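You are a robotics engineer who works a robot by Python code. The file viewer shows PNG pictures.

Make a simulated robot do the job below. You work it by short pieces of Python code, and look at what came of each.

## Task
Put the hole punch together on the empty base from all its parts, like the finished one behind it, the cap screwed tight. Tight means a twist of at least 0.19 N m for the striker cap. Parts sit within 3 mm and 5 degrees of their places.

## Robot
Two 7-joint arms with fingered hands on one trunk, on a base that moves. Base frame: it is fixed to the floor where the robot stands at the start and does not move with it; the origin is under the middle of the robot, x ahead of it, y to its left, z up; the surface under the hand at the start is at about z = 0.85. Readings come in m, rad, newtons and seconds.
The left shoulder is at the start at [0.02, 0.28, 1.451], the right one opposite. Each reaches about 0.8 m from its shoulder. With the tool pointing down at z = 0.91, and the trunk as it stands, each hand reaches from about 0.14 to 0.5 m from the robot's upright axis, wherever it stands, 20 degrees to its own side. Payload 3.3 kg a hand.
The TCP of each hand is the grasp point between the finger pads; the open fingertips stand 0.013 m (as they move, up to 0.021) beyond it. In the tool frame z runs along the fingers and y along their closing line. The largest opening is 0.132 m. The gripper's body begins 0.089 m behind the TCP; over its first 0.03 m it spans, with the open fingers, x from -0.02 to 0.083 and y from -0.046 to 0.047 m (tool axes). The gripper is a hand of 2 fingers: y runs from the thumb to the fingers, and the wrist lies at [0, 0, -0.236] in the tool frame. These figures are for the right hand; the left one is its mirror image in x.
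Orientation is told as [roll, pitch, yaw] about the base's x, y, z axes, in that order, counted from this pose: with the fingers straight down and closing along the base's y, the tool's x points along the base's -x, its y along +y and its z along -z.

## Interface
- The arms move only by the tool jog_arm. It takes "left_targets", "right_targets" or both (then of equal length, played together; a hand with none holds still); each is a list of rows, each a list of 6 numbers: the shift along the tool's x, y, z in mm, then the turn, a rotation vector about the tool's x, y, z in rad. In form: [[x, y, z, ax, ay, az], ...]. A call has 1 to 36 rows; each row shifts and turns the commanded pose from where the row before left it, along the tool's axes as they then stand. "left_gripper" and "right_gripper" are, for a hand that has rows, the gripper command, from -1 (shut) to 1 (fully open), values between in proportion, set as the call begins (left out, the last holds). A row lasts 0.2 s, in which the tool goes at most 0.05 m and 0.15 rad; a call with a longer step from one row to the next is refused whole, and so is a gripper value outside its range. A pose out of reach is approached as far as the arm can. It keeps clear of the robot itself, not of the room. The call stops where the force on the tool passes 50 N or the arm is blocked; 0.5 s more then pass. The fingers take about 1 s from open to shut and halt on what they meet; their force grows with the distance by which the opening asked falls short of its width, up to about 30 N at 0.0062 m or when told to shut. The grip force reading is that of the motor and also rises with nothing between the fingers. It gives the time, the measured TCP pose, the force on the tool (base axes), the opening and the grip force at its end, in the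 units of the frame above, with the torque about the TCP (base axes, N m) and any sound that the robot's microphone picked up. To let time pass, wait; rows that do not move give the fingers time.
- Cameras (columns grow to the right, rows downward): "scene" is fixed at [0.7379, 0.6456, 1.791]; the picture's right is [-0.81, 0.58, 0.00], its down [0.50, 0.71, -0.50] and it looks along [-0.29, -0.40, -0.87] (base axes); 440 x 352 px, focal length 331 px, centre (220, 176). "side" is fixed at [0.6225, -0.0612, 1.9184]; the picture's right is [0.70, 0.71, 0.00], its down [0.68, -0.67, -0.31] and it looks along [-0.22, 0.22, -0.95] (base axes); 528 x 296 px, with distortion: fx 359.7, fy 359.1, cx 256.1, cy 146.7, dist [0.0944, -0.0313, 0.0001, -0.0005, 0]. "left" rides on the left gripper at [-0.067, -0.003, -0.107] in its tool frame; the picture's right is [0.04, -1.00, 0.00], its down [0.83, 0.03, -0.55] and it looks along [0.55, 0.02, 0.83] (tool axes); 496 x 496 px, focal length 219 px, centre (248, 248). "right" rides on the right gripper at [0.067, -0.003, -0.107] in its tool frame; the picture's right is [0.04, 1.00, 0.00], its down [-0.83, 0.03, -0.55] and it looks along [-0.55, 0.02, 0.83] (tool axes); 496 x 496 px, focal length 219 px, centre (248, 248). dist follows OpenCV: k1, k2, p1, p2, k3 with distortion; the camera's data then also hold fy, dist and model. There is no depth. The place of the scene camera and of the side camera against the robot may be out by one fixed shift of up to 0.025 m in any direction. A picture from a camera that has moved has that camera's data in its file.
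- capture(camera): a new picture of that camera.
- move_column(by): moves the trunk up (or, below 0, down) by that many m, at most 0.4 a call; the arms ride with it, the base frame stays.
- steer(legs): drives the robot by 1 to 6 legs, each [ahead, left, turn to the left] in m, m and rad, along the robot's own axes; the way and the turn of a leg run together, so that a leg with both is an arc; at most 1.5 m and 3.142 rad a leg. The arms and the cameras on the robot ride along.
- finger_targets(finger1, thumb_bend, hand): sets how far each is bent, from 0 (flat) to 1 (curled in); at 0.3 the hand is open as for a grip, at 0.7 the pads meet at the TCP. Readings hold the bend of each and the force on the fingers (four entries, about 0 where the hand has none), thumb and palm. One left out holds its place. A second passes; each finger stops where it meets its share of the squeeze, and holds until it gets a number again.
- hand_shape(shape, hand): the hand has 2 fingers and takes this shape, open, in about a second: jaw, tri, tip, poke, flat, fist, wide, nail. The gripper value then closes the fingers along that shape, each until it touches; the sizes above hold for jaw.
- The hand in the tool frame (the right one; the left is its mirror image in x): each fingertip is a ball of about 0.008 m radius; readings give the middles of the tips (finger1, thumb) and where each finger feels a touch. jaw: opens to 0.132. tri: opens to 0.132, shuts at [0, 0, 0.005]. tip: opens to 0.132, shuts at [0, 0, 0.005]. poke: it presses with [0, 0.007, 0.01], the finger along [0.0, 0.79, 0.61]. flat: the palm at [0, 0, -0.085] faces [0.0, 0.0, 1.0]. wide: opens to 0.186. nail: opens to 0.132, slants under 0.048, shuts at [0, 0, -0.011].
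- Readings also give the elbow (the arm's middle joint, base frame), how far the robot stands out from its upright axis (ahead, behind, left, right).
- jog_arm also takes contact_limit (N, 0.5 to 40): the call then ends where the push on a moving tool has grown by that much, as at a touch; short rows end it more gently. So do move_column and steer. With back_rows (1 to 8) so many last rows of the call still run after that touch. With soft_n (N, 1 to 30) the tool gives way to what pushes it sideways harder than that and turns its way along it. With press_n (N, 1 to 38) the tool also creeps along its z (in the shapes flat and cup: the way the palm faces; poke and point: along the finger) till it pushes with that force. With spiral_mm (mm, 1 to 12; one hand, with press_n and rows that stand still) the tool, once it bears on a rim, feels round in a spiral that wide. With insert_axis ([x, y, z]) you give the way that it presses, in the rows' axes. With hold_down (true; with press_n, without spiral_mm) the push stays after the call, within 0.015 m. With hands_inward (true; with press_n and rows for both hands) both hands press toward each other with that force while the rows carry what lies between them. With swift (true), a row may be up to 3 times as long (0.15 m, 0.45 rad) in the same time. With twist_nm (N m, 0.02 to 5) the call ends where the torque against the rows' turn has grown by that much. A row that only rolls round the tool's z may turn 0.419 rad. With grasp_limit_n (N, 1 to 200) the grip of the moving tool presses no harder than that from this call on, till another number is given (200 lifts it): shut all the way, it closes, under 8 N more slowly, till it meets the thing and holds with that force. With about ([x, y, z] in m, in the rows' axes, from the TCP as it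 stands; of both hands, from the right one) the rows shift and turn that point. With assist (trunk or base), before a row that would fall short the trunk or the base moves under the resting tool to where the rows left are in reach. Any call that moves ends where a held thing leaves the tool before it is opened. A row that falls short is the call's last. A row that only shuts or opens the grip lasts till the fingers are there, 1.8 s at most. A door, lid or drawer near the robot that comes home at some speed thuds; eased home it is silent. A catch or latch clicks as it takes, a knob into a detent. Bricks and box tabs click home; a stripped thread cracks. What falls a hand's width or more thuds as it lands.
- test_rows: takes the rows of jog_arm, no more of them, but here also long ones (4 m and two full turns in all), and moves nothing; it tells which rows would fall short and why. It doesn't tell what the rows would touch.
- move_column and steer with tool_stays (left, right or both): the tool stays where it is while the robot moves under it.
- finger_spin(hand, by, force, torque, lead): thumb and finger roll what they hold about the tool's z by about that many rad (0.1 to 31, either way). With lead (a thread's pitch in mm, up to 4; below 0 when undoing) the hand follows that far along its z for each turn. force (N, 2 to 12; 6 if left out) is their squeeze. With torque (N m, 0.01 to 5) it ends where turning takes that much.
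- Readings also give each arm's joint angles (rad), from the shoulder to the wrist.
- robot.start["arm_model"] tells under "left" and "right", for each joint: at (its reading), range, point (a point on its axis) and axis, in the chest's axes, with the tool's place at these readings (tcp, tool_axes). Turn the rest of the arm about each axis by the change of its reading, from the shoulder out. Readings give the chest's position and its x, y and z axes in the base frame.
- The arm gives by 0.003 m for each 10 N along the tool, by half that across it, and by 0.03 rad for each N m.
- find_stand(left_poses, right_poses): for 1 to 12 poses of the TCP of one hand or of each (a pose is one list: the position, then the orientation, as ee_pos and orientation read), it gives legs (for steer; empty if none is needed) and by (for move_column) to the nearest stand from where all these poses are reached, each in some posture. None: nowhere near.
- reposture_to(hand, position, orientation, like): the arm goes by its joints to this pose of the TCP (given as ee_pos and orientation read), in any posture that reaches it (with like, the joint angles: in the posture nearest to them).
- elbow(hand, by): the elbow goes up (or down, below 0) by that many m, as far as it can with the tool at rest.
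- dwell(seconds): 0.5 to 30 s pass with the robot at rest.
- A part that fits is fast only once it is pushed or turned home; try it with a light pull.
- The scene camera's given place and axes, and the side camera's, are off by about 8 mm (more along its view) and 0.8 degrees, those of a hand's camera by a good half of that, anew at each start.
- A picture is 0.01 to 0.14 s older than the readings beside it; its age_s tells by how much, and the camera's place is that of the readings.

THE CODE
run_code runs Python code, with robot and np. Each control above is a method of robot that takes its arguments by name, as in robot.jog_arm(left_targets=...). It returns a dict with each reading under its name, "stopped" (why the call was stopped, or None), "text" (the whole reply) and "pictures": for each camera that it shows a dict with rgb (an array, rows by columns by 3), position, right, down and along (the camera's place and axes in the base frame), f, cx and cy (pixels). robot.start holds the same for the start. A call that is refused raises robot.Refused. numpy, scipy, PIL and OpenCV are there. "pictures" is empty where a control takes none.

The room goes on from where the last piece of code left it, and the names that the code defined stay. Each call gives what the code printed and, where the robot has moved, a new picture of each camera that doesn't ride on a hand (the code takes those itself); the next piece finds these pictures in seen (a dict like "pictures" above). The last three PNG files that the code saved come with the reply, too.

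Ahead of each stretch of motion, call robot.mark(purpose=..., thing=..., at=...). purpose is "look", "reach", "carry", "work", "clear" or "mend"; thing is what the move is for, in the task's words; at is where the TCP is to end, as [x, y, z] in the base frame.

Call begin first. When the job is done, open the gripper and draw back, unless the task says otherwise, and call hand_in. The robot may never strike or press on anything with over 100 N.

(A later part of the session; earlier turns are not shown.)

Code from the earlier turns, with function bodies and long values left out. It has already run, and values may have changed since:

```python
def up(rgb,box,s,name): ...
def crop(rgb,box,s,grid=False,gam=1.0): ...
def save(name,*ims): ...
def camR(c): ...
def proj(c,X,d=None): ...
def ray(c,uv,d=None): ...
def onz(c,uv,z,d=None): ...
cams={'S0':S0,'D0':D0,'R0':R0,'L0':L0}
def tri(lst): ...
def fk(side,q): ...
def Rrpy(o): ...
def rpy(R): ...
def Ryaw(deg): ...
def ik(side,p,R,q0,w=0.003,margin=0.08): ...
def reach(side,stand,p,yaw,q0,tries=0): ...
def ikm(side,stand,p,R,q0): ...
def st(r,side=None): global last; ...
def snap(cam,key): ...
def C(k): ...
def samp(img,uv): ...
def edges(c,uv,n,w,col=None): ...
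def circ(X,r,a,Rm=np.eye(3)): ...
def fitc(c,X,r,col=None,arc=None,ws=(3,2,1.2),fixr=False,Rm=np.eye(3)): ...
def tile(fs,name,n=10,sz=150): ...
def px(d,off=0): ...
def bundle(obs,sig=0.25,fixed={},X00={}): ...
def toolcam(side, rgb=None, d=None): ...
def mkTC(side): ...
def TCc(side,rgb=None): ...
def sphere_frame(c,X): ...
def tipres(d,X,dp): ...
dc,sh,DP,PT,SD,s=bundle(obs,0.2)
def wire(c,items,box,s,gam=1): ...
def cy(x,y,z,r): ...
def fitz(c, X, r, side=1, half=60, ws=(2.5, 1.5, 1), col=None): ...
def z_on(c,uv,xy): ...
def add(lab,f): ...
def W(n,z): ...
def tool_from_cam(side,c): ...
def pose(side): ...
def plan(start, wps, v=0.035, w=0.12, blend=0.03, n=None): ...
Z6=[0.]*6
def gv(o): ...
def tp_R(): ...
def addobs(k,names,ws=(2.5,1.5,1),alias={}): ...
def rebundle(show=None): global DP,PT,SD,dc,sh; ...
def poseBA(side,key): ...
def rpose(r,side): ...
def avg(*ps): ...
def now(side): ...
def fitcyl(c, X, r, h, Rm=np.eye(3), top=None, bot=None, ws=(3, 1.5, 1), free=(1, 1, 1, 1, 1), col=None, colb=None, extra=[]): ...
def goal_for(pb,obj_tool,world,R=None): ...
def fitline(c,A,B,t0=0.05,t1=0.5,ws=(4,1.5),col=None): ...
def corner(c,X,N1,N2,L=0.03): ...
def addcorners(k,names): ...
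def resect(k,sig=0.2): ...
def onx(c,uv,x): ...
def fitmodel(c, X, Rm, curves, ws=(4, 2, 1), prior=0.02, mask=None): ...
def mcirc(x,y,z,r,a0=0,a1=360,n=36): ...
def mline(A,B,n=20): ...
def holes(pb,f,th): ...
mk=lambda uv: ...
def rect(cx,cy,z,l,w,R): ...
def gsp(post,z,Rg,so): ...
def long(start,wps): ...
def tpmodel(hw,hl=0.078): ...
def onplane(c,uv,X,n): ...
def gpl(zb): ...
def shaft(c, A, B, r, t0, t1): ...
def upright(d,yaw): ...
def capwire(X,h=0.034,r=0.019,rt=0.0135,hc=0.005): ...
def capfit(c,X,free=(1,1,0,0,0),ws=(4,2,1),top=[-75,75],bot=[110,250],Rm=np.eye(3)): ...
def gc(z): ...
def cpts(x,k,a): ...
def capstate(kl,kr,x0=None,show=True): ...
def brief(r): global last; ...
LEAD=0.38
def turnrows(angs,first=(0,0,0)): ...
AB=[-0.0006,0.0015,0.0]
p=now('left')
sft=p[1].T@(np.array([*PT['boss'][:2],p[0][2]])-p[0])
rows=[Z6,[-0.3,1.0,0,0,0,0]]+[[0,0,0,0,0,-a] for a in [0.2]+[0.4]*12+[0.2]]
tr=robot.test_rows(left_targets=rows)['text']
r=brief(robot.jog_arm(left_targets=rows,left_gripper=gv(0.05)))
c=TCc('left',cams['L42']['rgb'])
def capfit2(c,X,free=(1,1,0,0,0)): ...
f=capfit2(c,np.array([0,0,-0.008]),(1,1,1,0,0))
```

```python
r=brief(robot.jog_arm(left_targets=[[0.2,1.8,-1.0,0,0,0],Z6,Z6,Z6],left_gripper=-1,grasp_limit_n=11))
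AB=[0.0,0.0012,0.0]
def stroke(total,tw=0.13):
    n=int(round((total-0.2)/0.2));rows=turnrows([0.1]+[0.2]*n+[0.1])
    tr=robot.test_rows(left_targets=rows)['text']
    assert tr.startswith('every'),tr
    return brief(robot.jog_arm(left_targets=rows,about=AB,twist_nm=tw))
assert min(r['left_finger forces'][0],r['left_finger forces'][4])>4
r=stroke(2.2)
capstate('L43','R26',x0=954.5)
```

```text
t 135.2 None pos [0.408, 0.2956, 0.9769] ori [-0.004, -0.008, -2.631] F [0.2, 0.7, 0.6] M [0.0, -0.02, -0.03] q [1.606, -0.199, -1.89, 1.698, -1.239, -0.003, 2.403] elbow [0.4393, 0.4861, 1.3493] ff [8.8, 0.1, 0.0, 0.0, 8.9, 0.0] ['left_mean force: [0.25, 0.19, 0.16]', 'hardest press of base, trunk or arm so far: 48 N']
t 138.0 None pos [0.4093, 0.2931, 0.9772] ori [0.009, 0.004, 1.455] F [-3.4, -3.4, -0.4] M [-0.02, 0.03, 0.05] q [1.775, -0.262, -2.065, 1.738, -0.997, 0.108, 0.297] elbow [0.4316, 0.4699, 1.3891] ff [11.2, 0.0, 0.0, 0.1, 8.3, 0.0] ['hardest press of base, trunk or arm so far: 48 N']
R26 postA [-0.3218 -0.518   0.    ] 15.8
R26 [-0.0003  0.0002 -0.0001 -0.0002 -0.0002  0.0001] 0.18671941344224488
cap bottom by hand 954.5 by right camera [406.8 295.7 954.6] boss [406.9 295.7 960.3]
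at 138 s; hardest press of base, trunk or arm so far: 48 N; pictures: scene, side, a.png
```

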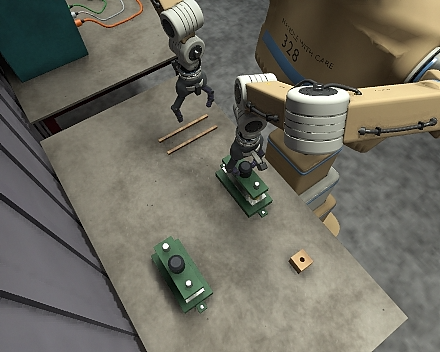

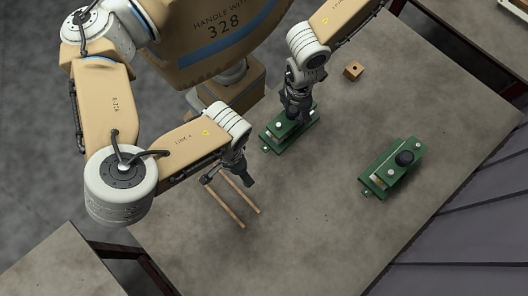

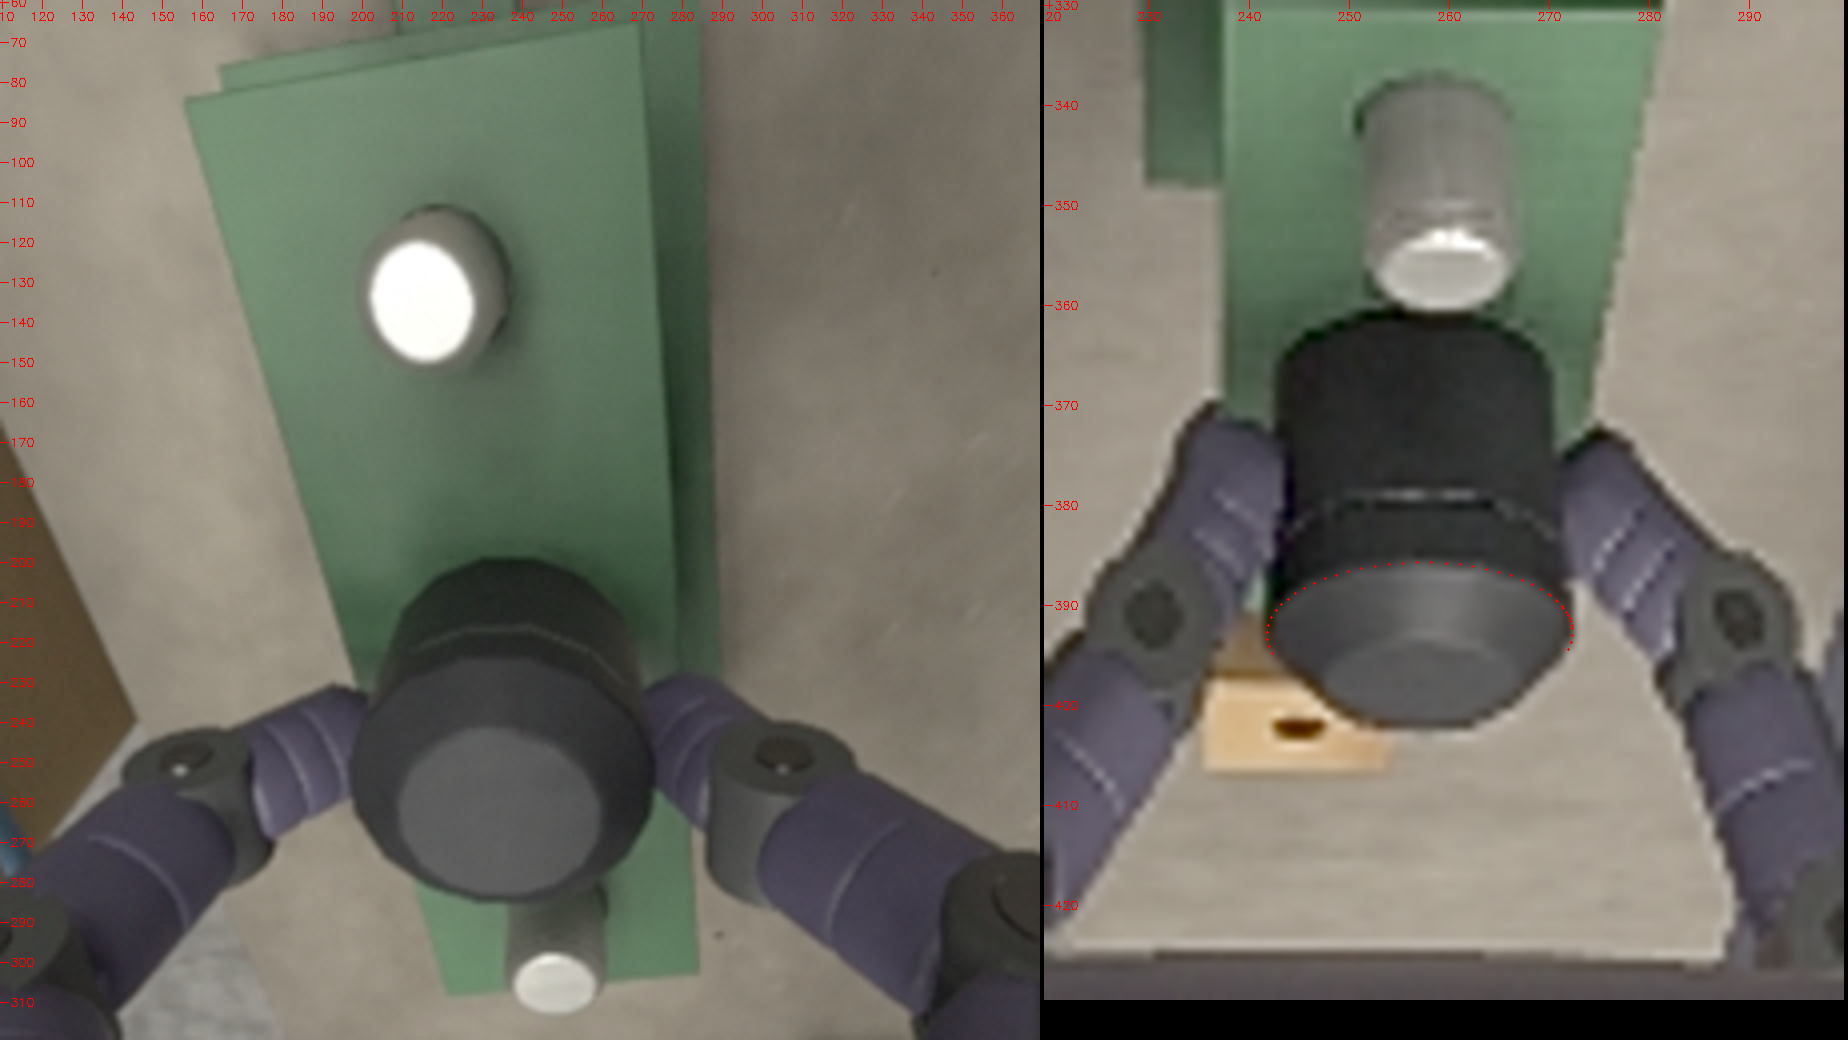

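```python
r=brief(robot.elbow(hand='left',by=-0.07))
def ease(r,k=0.22):
    F=np.array(r['left_contact_force']);R=Rrpy(r['left_orientation']);d=R.T@np.array([F[0],F[1],0])*k;return (float(d[0]),float(d[1]),0.)
def stroke(total,tw=0.13,first=(0,0,0)):
    n=int(round((total-0.2)/0.2));rows=turnrows([0.1]+[0.2]*n+[0.1],first)
    tr=robot.test_rows(left_targets=rows)['text']
    assert tr.startswith('every'),tr
    return brief(robot.jog_arm(left_targets=rows,about=AB,twist_nm=tw))
LEAD=0.32
r=stroke(2.8,first=ease(r))
capstate('L44','R27',x0=953.7)
```

```text
t 139.0 None pos [0.4093, 0.2931, 0.9772] ori [0.007, 0.005, 1.456] F [-3.5, -1.4, 1.7] M [0.01, 0.07, 0.05] q [1.487, -0.175, -1.761, 1.653, -1.398, -0.096, 0.143] elbow [0.4399, 0.4904, 1.3199] ff [11.3, 0.1, 0.0, 0.0, 7.8, 0.1] ['hardest press of base, trunk or arm so far: 48 N']
t 142.4 None pos [0.4075, 0.2959, 0.975] ori [-0.007, 0.004, -1.346] F [-1.6, 3.2, 2.7] M [0.01, 0.02, 0.05] q [1.813, -0.278, -2.098, 1.756, -0.949, 0.129, -2.477] elbow [0.4286, 0.4648, 1.3948] ff [9.7, 0.0, 0.0, 0.0, 10.6, 0.1] ['hardest press of base, trunk or arm so far: 48 N']
R27 postA [-0.1183 -0.5267  0.    ] 15.6
R27 [-0.0001  0.0002 -0.0001 -0.0002 -0.0001  0.    ] 0.13006596641658857
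cap bottom by hand 953.7 by right camera [406.6 295.7 953.7] boss [406.9 295.7 960.3]
at 142 s; hardest press of base, trunk or arm so far: 48 N; pictures: scene, side, a.png
```

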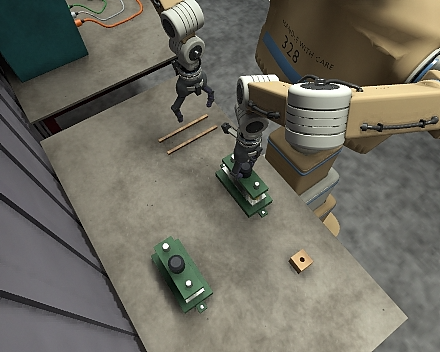

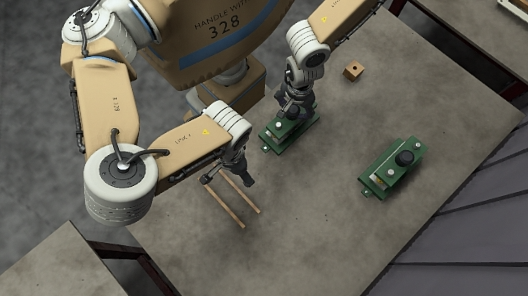

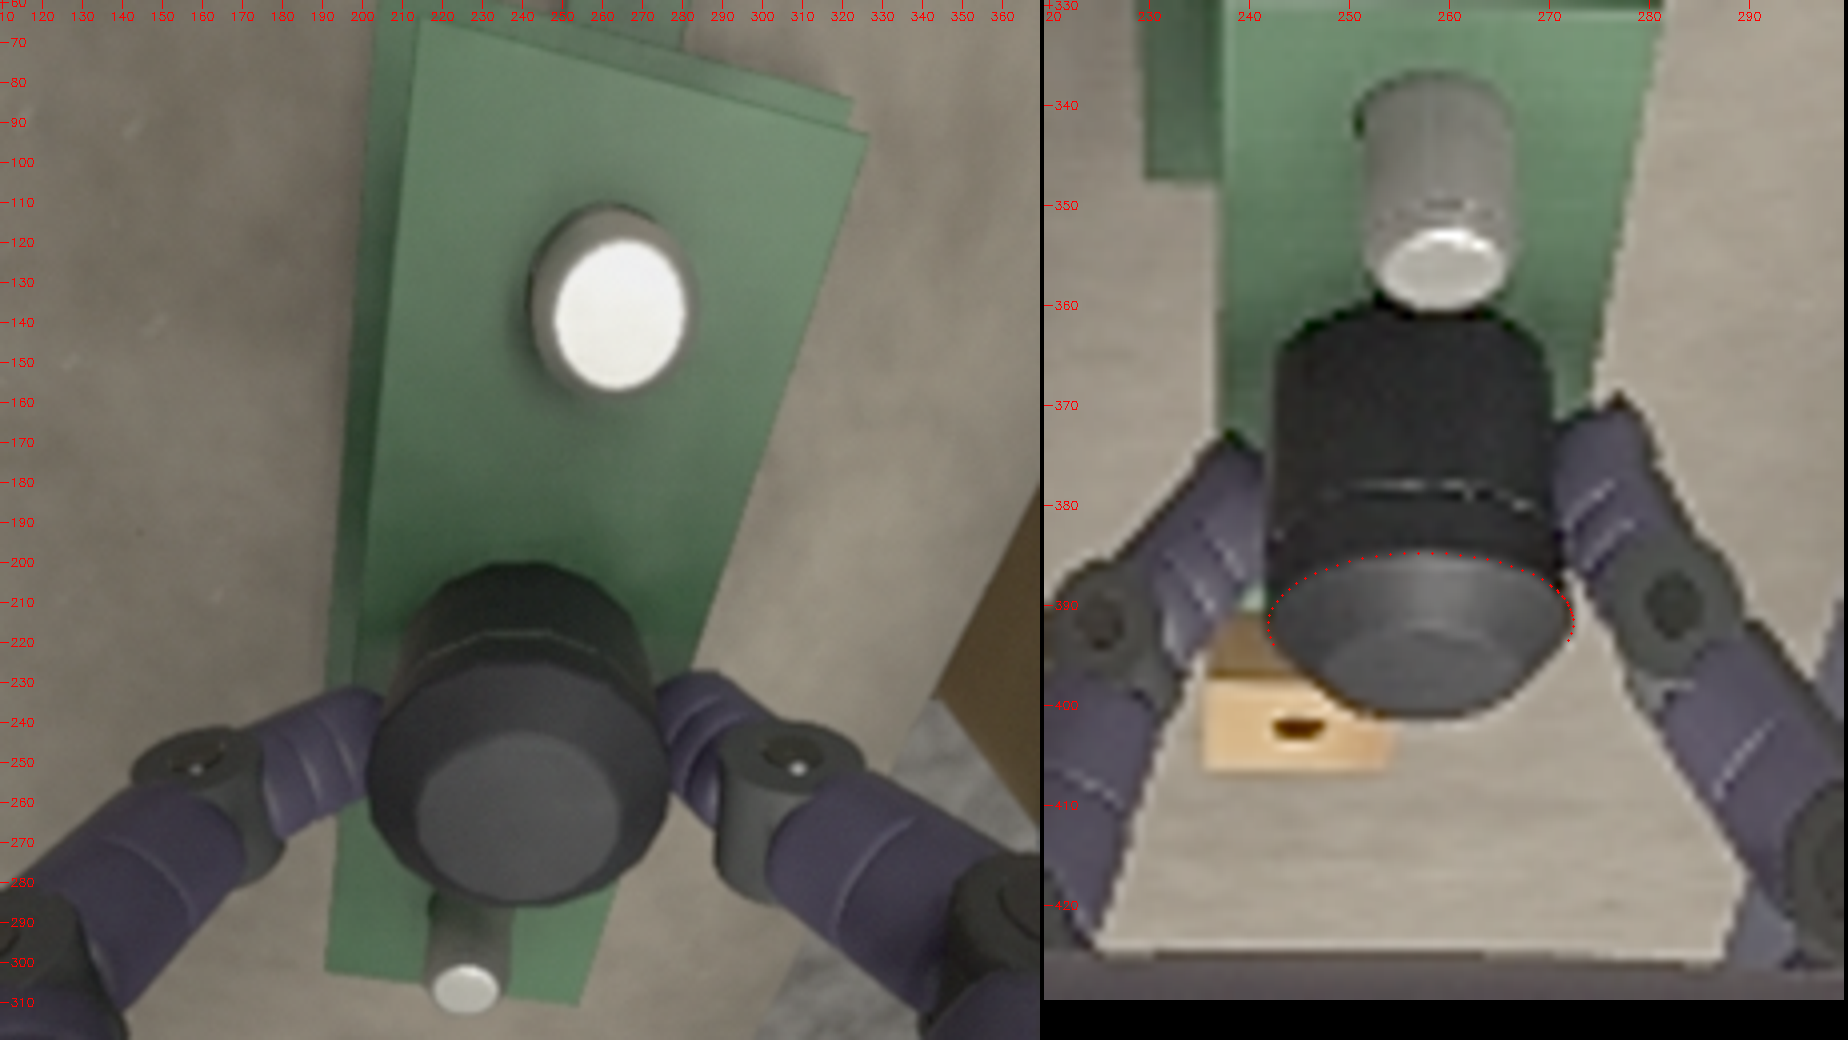

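```python
def rewind(n=12,up=1.5):
    rows=[Z6,[0,0,-up,0,0,0]]+[[0,0,0,0,0,-a] for a in [0.2]+[0.4]*n+[0.2]]
    tr=robot.test_rows(left_targets=rows)['text'];assert tr.startswith('every'),tr
    r=brief(robot.jog_arm(left_targets=rows,left_gripper=gv(0.05)))
    c=TCc('left',robot.capture(camera='left')['pictures']['left']['rgb'])
    f=capfit2(c,np.array([0,0.001,-0.0105]),(1,1,1,0,0));print(f['X'],f['bot'],f['rms']);return r,f
r,f=rewind()
assert f['rms']<0.5 and np.abs(f['X'][:2]).max()<0.004
r=brief(robot.jog_arm(left_targets=[[float(f['X'][0]*1000),float(f['X'][1]*1000-1.2),0,0,0,0],Z6,Z6,Z6],left_gripper=-1,grasp_limit_n=11))
assert min(r['left_finger forces'][0],r['left_finger forces'][4])>4
r=stroke(2.4)
capstate('L45','R28',x0=953)
```

```text
t 146.8 None pos [0.4084, 0.2934, 0.9766] ori [-0.003, -0.005, -2.427] F [0.5, 0.2, 0.2] M [-0.01, -0.04, -0.02] q [1.616, -0.208, -1.895, 1.702, -1.234, 0.0, 2.618] elbow [0.4394, 0.4804, 1.3467] ff [0.1, 0.0, 0.1, 0.0, 0.0, 0.0] ['hardest press of base, trunk or arm so far: 48 N']
[ 0.0011  0.0003 -0.0102] [0.0011 0.0003 0.0216] 0.3006351598968026
t 148.1 None pos [0.406, 0.2961, 0.9781] ori [-0.005, -0.005, -2.427] F [0.4, 0.6, -0.9] M [-0.01, -0.02, -0.01] q [1.616, -0.204, -1.895, 1.707, -1.236, 0.0, 2.62] elbow [0.4413, 0.4836, 1.3525] ff [9.0, 0.1, 0.0, 0.1, 9.6, 0.0] ['left_mean force: [-0.4, 0.14, 0.11]', 'hardest press of base, trunk or arm so far: 48 N']
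t 151.2 None pos [0.409, 0.295, 0.9763] ori [0.007, -0.003, 1.451] F [-1.5, 2.0, -0.4] M [-0.01, 0.02, 0.05] q [1.805, -0.281, -2.1, 1.744, -0.951, 0.127, 0.316] elbow [0.4304, 0.4651, 1.3964] ff [11.3, 0.0, 0.0, 0.0, 8.7, 0.0] ['hardest press of base, trunk or arm so far: 48 N']
R28 postA [-0.2098 -0.4519  0.    ] 15.8
R28 [-0.0002  0.0002 -0.0001 -0.0001 -0.0001  0.0001] 0.1398212108324683
cap bottom by hand 953 by right camera [406.7 295.7 952.9] boss [406.9 295.7 960.3]
at 151 s; hardest press of base, trunk or arm so far: 48 N; pictures: scene, side, a.png
```

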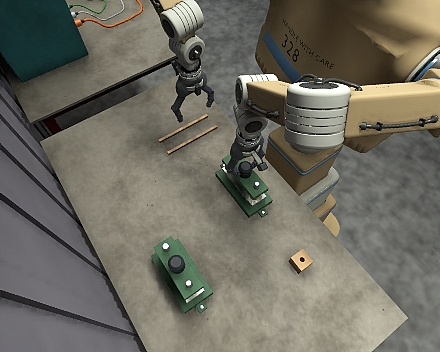

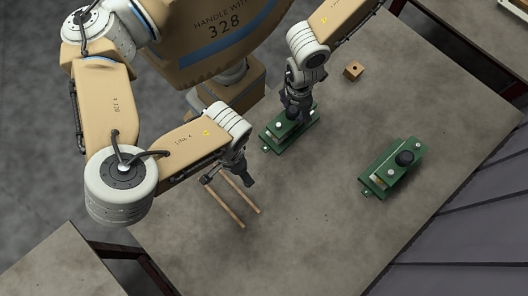

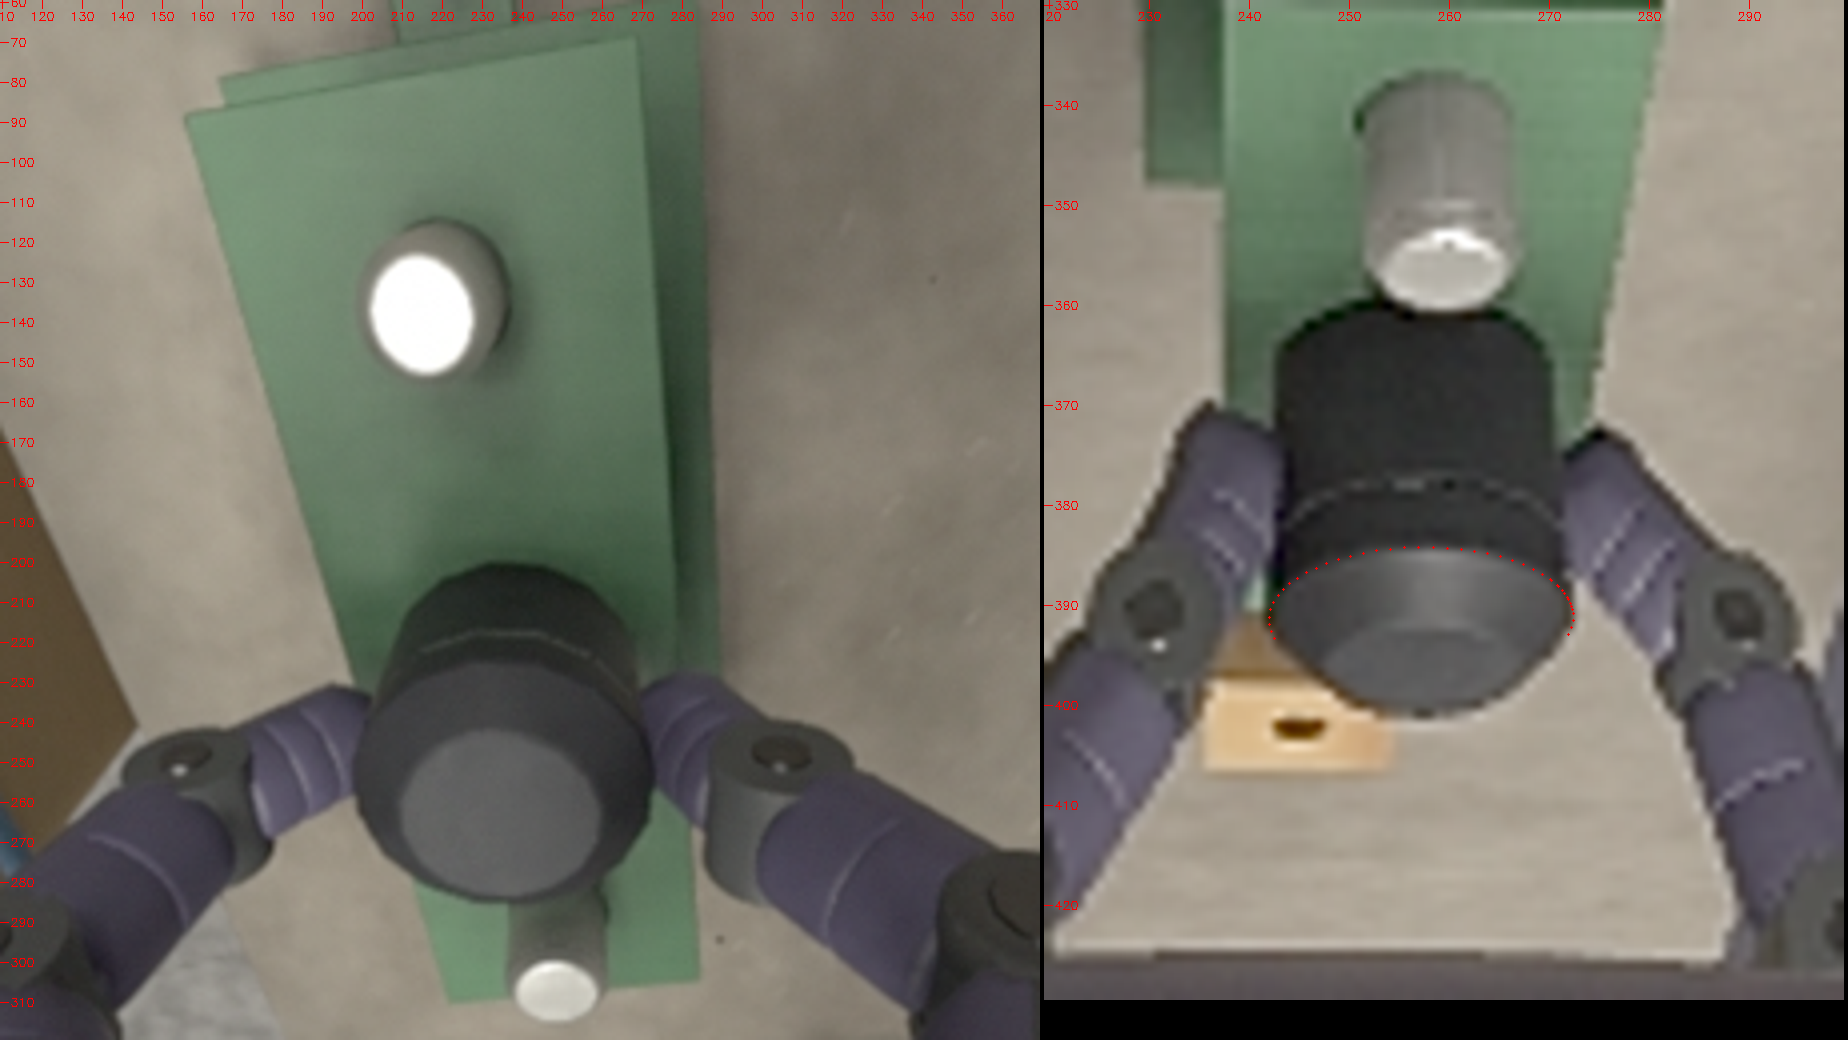

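```python
r=brief(robot.elbow(hand='left',by=-0.075))
r=stroke(2.8,first=ease(r))
capstate('L46','R29',x0=952.2)
```

```text
t 152.3 None pos [0.409, 0.2951, 0.9765] ori [0.005, -0.003, 1.453] F [-2.1, 1.5, 0.3] M [0.04, 0.0, -0.03] q [1.485, -0.176, -1.751, 1.653, -1.415, -0.096, 0.141] elbow [0.4408, 0.4913, 1.3176] ff [11.3, 0.0, 0.1, 0.0, 9.1, 0.1] ['hardest press of base, trunk or arm so far: 48 N']
t 155.7 None pos [0.4062, 0.2948, 0.9751] ori [-0.006, 0.009, -1.34] F [-1.4, 2.1, 1.9] M [0.02, -0.03, 0.05] q [1.789, -0.297, -2.121, 1.735, -0.939, 0.115, -2.473] elbow [0.4273, 0.4628, 1.3947] ff [10.1, 0.0, 0.0, 0.0, 10.5, 0.1] ['hardest press of base, trunk or arm so far: 48 N']
R29 postA [-0.312  -0.3691  0.    ] 15.9
R29 [-0.0002  0.0001 -0.0001 -0.0001 -0.0002  0.0001] 0.16307019287490268
cap bottom by hand 952.2 by right camera [406.6 295.7 952. ] boss [406.9 295.7 960.3]
at 156 s; hardest press of base, trunk or arm so far: 48 N; pictures: scene, side, a.png
```

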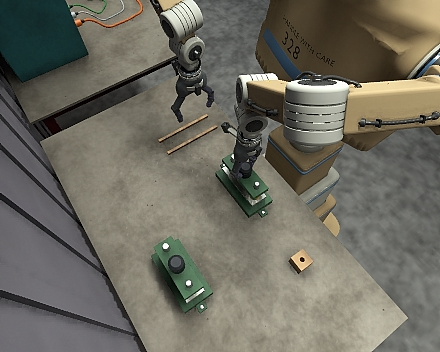

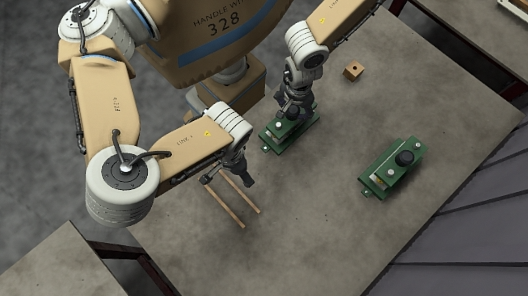

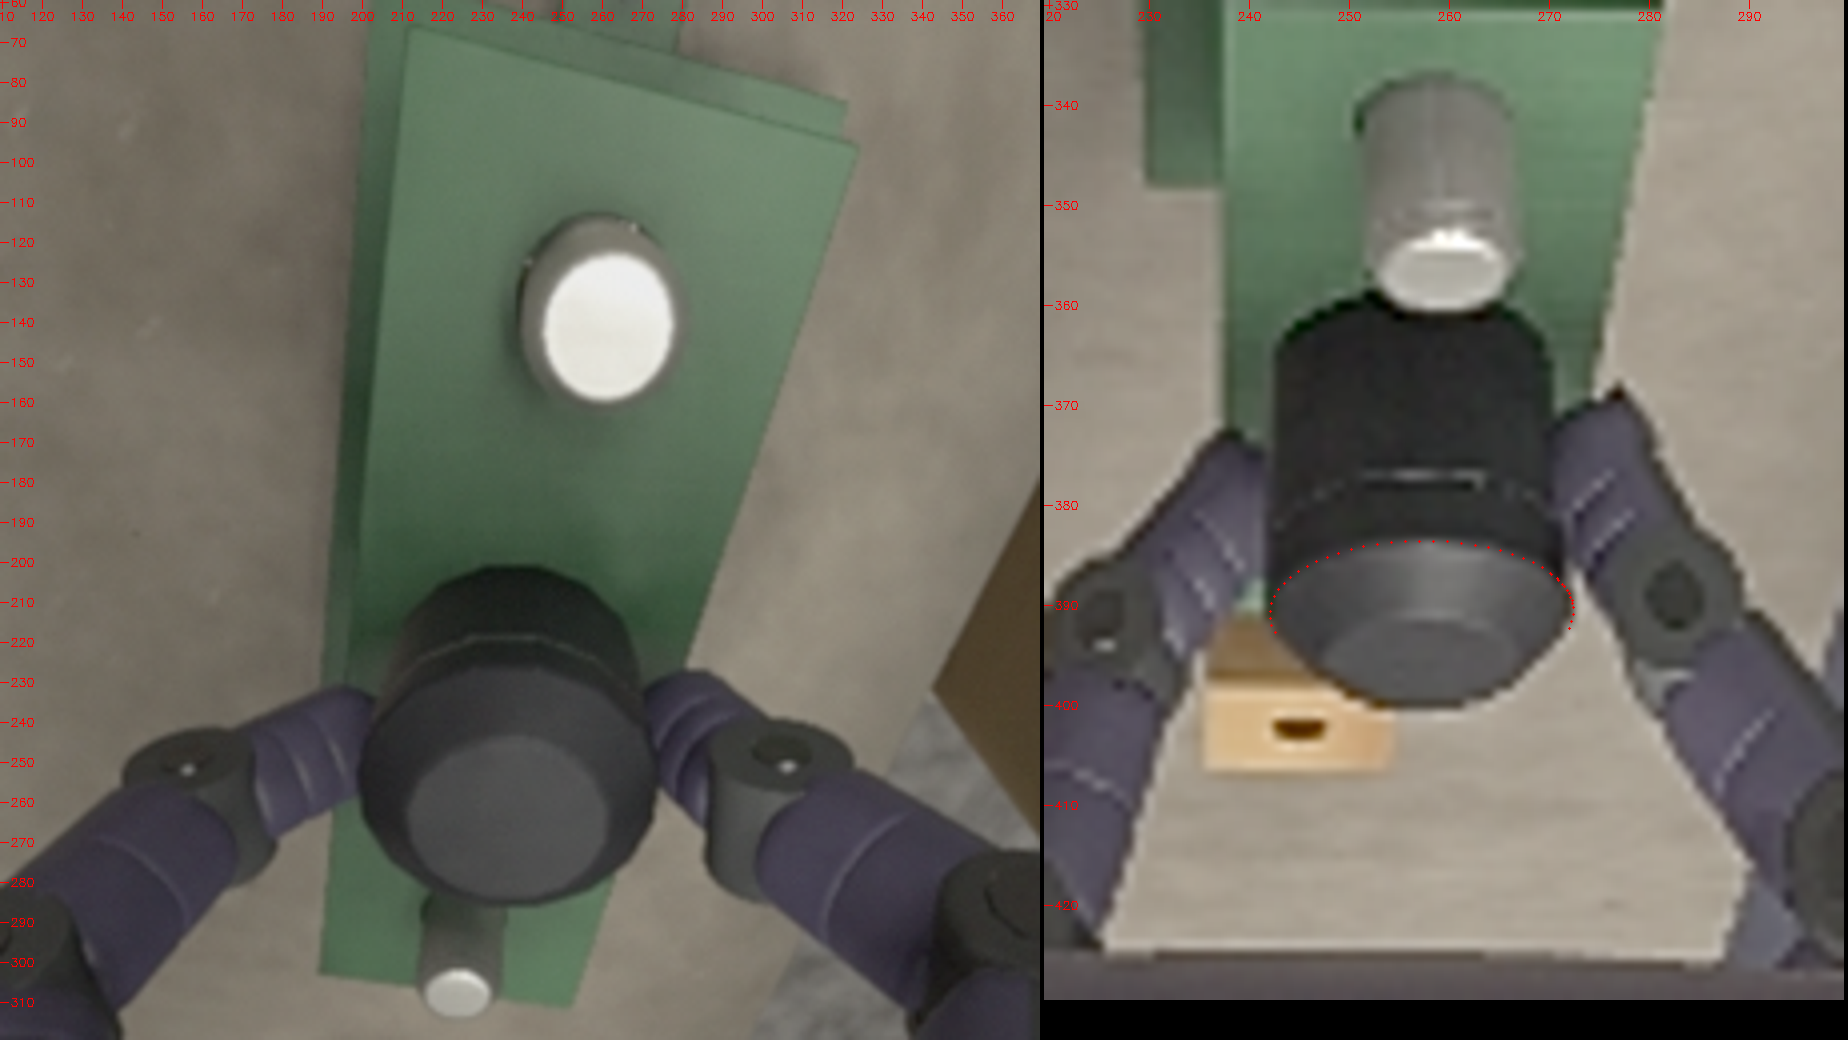

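```python
r,f=rewind(12,1.0)
assert f['rms']<0.5 and np.abs(f['X'][:2]).max()<0.004
r=brief(robot.jog_arm(left_targets=[[float(f['X'][0]*1000),float(f['X'][1]*1000-1.2),0,0,0,0],Z6,Z6,Z6],left_gripper=-1,grasp_limit_n=11))
assert min(r['left_finger forces'][0],r['left_finger forces'][4])>4
r=stroke(2.2)
capstate('L47','R30',x0=951.3)
```

```text
t 160.0 None pos [0.4062, 0.2948, 0.975] ori [-0.007, -0.006, -2.428] F [0.6, 0.3, -0.2] M [-0.01, 0.03, 0.02] q [1.524, -0.195, -1.866, 1.66, -1.29, -0.068, 2.569] elbow [0.4391, 0.4824, 1.3384] ff [0.0, 0.0, 0.0, 0.0, 0.1, 0.0] ['hardest press of base, trunk or arm so far: 48 N']
[ 0.0016  0.0015 -0.0102] [0.0016 0.0015 0.0216] 0.2975300554791835
t 161.2 None pos [0.4088, 0.2958, 0.9753] ori [-0.008, -0.006, -2.431] F [-0.5, 1.2, 0.1] M [-0.02, -0.06, -0.07] q [1.525, -0.192, -1.868, 1.658, -1.288, -0.066, 2.559] elbow [0.4405, 0.4852, 1.3399] ff [9.8, 0.0, 0.1, 0.0, 10.3, 0.1] ['left_mean force: [-0.33, 0.41, -0.01]', 'hardest press of base, trunk or arm so far: 48 N']
t 164.2 None pos [0.41, 0.2951, 0.9735] ori [0.007, 0.002, 1.654] F [-3.0, -1.4, 0.1] M [-0.01, 0.06, 0.04] q [1.737, -0.271, -2.094, 1.716, -0.984, 0.08, 0.482] elbow [0.4298, 0.4667, 1.3888] ff [7.2, 0.1, 0.1, 0.0, 4.5, 0.0] ['hardest press of base, trunk or arm so far: 48 N']
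R30 postA [-0.3246 -0.2966  0.    ] 15.9
R30 [-0.0003  0.0001 -0.     -0.0001 -0.0002  0.0001] 0.15949935076788277
cap bottom by hand 951.3 by right camera [406.7 295.7 951.4] boss [406.9 295.7 960.3]
at 164 s; hardest press of base, trunk or arm so far: 48 N; pictures: scene, side, a.png
```

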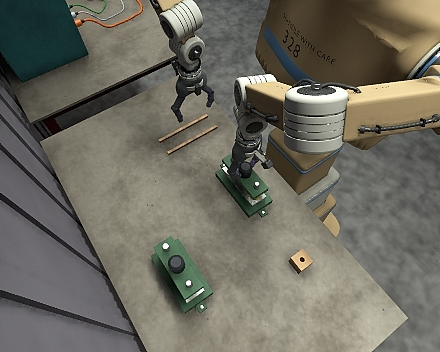

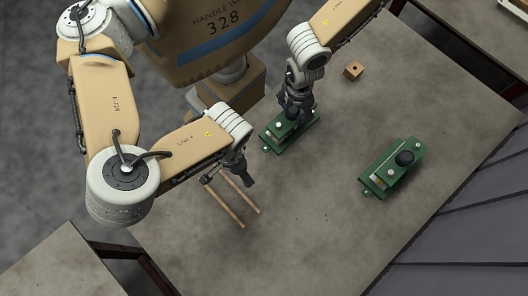

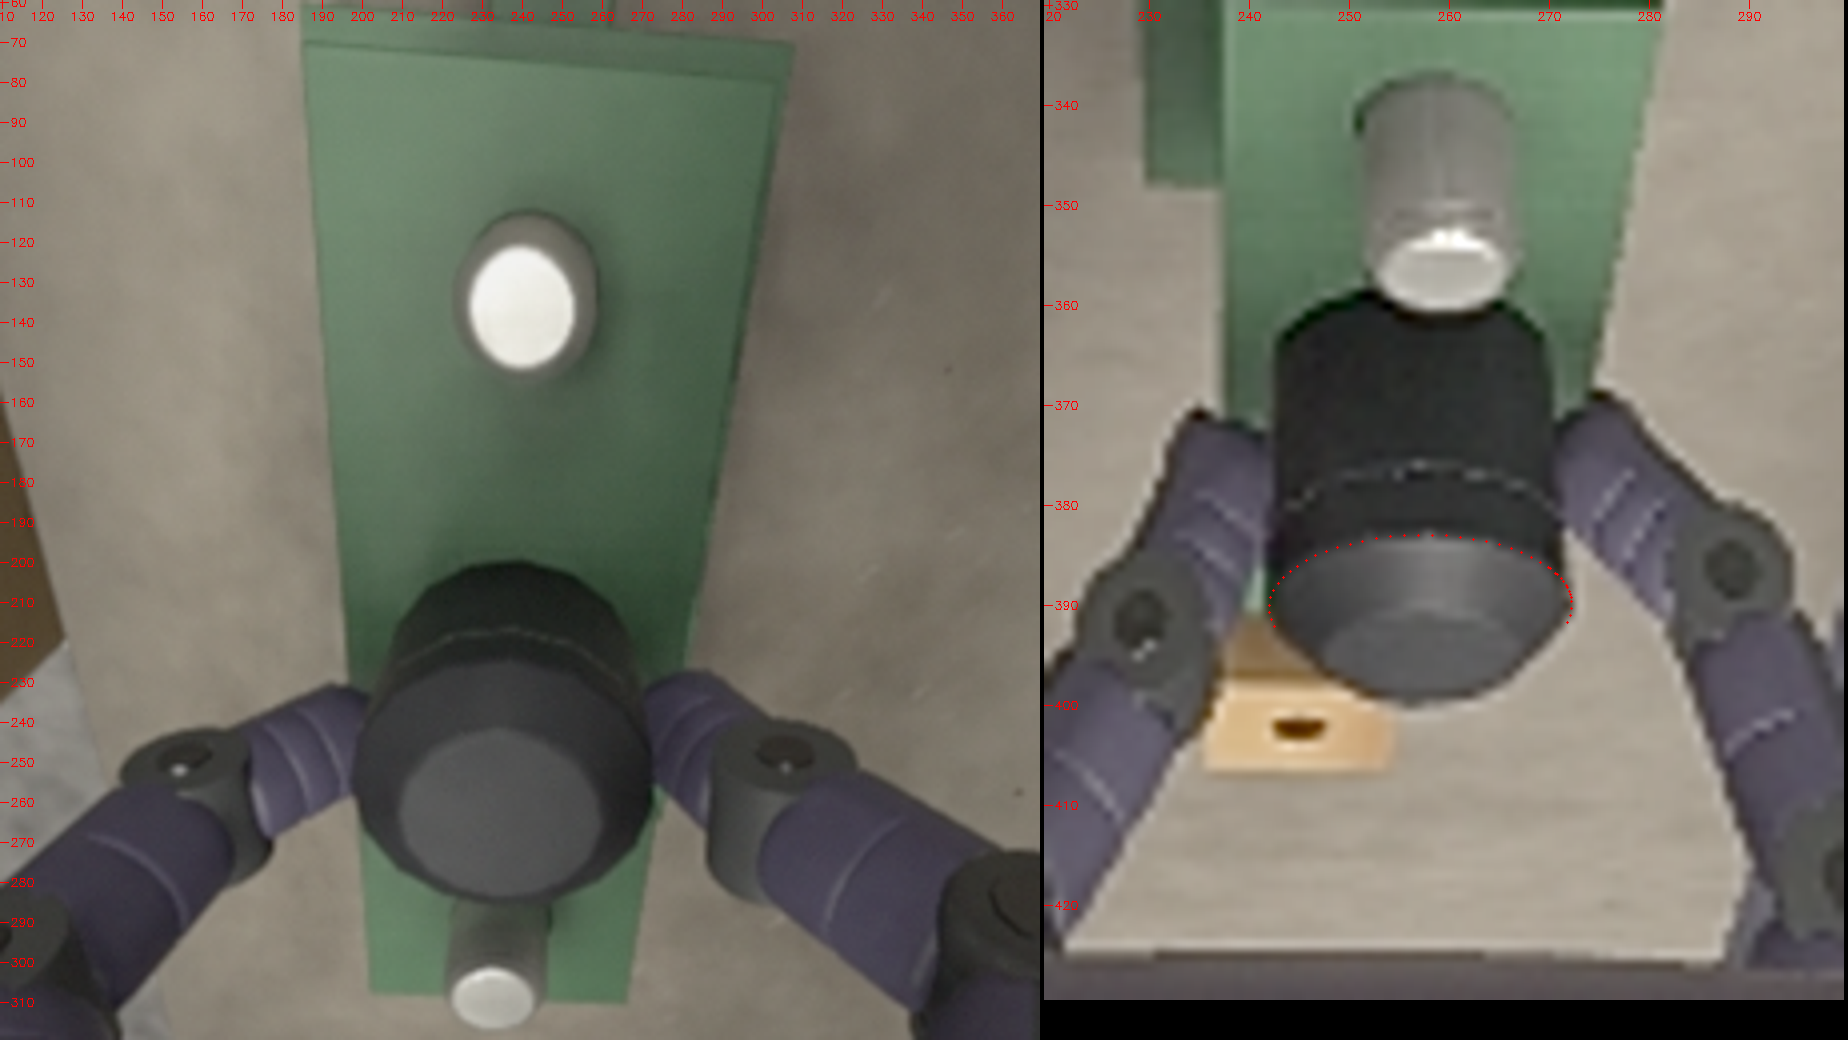

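```python
r=brief(robot.elbow(hand='left',by=-0.07))
rows=turnrows([0.06]+[0.12]*21,ease(r))
tr=robot.test_rows(left_targets=rows)['text'];assert tr.startswith('every'),tr
r=brief(robot.jog_arm(left_targets=rows,about=AB,twist_nm=0.15,left_gripper=-1,grasp_limit_n=14))
print(r['text'])
capstate('L48','R31',x0=951)
```

```text
t 165.2 None pos [0.4102, 0.295, 0.9737] ori [0.009, 0.002, 1.654] F [-2.2, 0.8, -0.2] M [-0.02, 0.03, 0.01] q [1.477, -0.178, -1.799, 1.637, -1.361, -0.103, 0.33] elbow [0.4385, 0.4897, 1.3238] ff [7.6, 0.0, 0.1, 0.0, 4.7, 0.1] ['hardest press of base, trunk or arm so far: 48 N']
t 168.3 stopped in row 13 (left hand): the torque grew by the amount asked; the commanded pose is now the measured one pos [0.4084, 0.2947, 0.9739] ori [0.005, 0.011, 0.326] F [-0.3, -0.2, 0.3] M [-0.02, 0.02, -0.03] q [1.691, -0.25, -2.032, 1.703, -1.068, 0.059, -0.876] elbow [0.4348, 0.4719, 1.3752] ff [13.0, 0.1, 0.1, 0.0, 12.5, 0.0] ['hardest press of base, trunk or arm so far: 48 N']
t: 168.3
left_ee_pos: [0.4084, 0.2947, 0.9739]
left_orientation: [0.005, 0.011, 0.326]
left_contact_force: [-0.3, -0.2, 0.3]
left_moment: [-0.02, 0.02, -0.03]
left_opening: 0.0348
left_finger_force: 13.5
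left_shape: jaw
left_bend: [0.6, 0.6]
left_finger forces: [13.0, 0.1, 0.1, 0.0, 12.5, 0.0]
left_fingertips: [[-0.0003, 0.0251, 0.0052], [0.0005, -0.0239, 0.004]]
left_touch: [[-0.0001, 0.0201, 0.0052], [0.0, -0.0181, 0.0037]]
left_joint angles: [1.691, -0.25, -2.032, 1.703, -1.068, 0.059, -0.876]
left_elbow: [0.4348, 0.4719, 1.3752]
right_ee_pos: [0.4219, 0.0576, 1.0078]
right_orientation: [0.004, -0.007, 1.546]
right_contact_force: [-0.7, -0.1, -0.1]
right_moment: [0.0, 0.0, 0.01]
right_opening: 0.0838
right_finger_force: 0.0
right_shape: jaw
right_bend: [0.44, 0.46]
right_finger forces: [0.0, 0.1, 0.1, 0.0, 0.0, 0.1]
right_fingertips: [[0.0001, 0.0501, 0.0042], [-0.0002, -0.0504, 0.0045]]
right_joint angles: [1.834, 0.534, -2.128, 2.269, -1.096, -0.087, 0.101]
right_elbow: [0.4188, -0.1182, 1.4078]
left joints allow a turn about the tool's z of: [0.698, -4.014]
trunk travel left (down, up): [-0.636, 0.125]
robot x, y, heading: [0.139, 0.2861, -0.003]
stands out: [0.365, 0.308, 0.342, 0.48]
chest position: [0.1439, 0.2855, 1.3557]
chest axes: [[1.0, -0.0015, -0.0061], [0.0015, 1.0, 0.0012], [0.0061, -0.0012, 1.0]]
hardest press of base, trunk or arm so far: 48 N
stops so far: 1
stopped in row 13 (left hand): the torque grew by the amount asked; the commanded pose is now the measured one
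R31 postA [-0.2432 -0.6051  0.    ] 16.1
R31 [-0.0002  0.0002 -0.0001 -0.0002 -0.0001  0.0001] 0.17610474931412856
cap bottom by hand 951 by right camera [406.6 295.7 951. ] boss [406.9 295.7 960.3]
at 168 s; hardest press of base, trunk or arm so far: 48 N; pictures: scene, side, a.png
```

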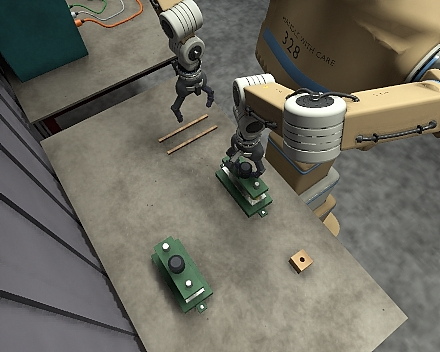

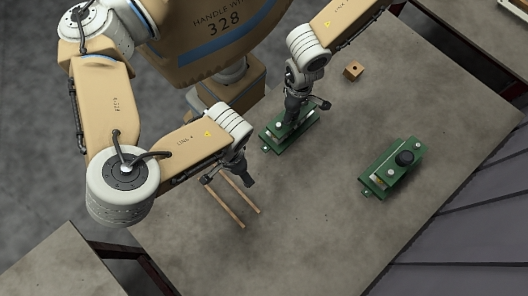

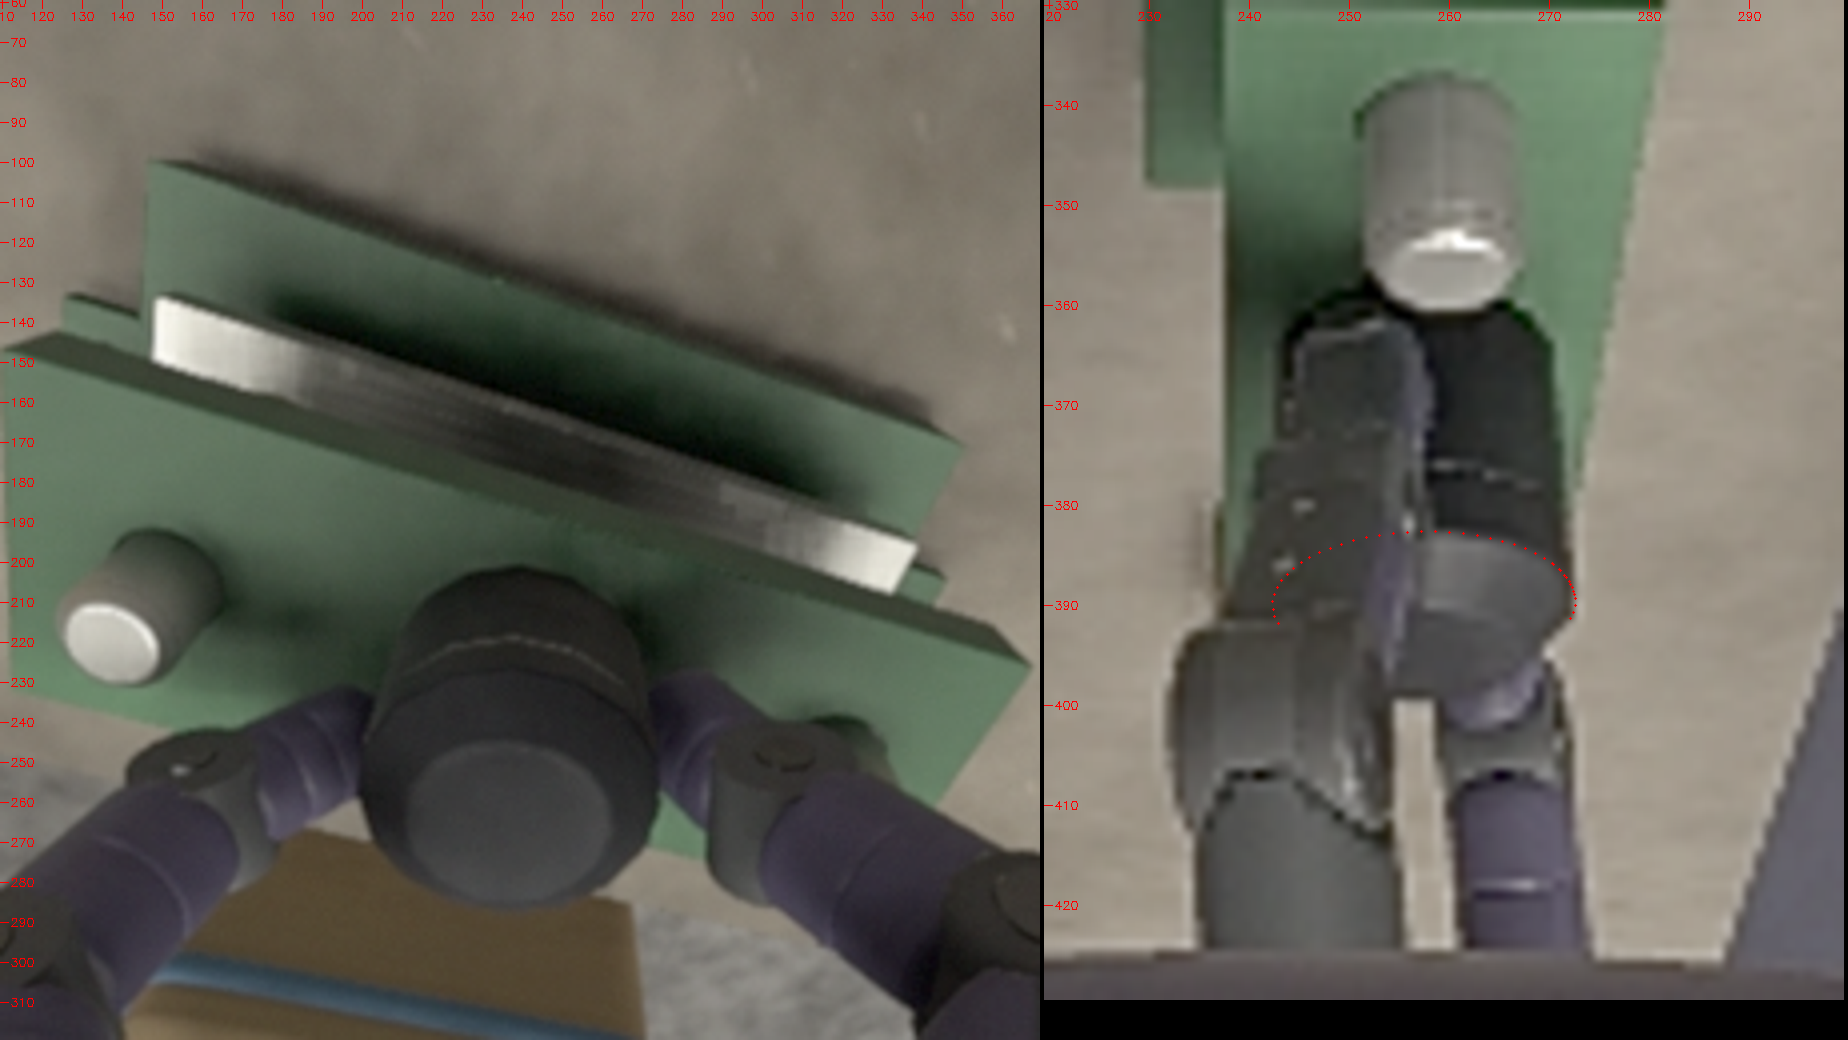

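```python
tot=0;step=0.06
for i in range(8):
    r=brief(robot.jog_arm(left_targets=[[0,0,0,0,0,step/2],[0,0,0,0,0,step/2]],about=AB,grasp_limit_n=18));tot+=step
    mz=r['left_moment'][2];print('turned',round(tot,3),'Mz',mz,r.get('left_touch'),r['left_fingertips'])
    if mz>=0.27 or r['stopped'] or 'crack' in r['text']: break
    step=0.06 if mz<0.15 else 0.04
r=brief(robot.dwell(seconds=0.5));print(r.get('left_touch'))
```

```text
t 169.5 None pos [0.408, 0.2945, 0.9739] ori [0.002, 0.004, 0.266] F [0.8, 1.7, 1.5] M [-0.02, -0.03, 0.19] q [1.698, -0.255, -2.037, 1.712, -1.061, 0.054, -0.922] elbow [0.4349, 0.4691, 1.3763] ff [17.0, 0.0, 0.2, 0.0, 15.6, 0.1] ['hardest press of base, trunk or arm so far: 48 N']
turned 0.06 Mz 0.19 [[0.0, 0.0198, 0.0039], [-0.0004, -0.018, 0.0043]] [[-0.0005, 0.0245, 0.0044], [0.0006, -0.023, 0.0045]]
t 170.3 None pos [0.4079, 0.2943, 0.9739] ori [0.003, 0.006, 0.233] F [0.9, 3.4, 0.6] M [0.0, -0.04, 0.22] q [1.702, -0.258, -2.042, 1.707, -1.054, 0.063, -0.958] elbow [0.4319, 0.4717, 1.3788] ff [18.1, 0.1, 0.0, 0.0, 15.4, 0.0] ['hardest press of base, trunk or arm so far: 48 N']
turned 0.1 Mz 0.22 [[-0.0002, 0.019, 0.0039], [-0.0002, -0.0177, 0.0037]] [[-0.0005, 0.0245, 0.0044], [0.0006, -0.023, 0.0045]]
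t 170.9 None pos [0.4069, 0.295, 0.973] ori [0.005, 0.011, 0.19] F [0.5, 4.8, 0.6] M [0.0, 0.0, 0.31] q [1.707, -0.264, -2.046, 1.702, -1.051, 0.072, -0.998] elbow [0.4323, 0.4694, 1.3782] ff [19.2, 0.1, 0.0, 0.0, 15.3, 0.0] ['hardest press of base, trunk or arm so far: 48 N']
turned 0.14 Mz 0.31 [[0.0001, 0.0213, 0.0044], [0.0002, -0.0177, 0.0036]] [[0.0006, 0.0249, 0.0048], [0.0006, -0.023, 0.0045]]
t 171.4 None pos [0.4069, 0.2949, 0.973] ori [0.005, 0.01, 0.188] F [0.9, 3.7, 0.9] M [-0.03, -0.04, 0.28] q [1.707, -0.265, -2.047, 1.702, -1.051, 0.072, -0.998] elbow [0.4323, 0.4694, 1.3782] ff [19.4, 0.1, 0.0, 0.0, 15.3, 0.0] ['left_mean force: [0.63, 4.21, 1.38]', 'hardest press of base, trunk or arm so far: 48 N']
[[-0.0006, 0.021, 0.0028], [-0.0004, -0.0182, 0.0039]]
at 171 s; hardest press of base, trunk or arm so far: 48 N; pictures: scene, side
```

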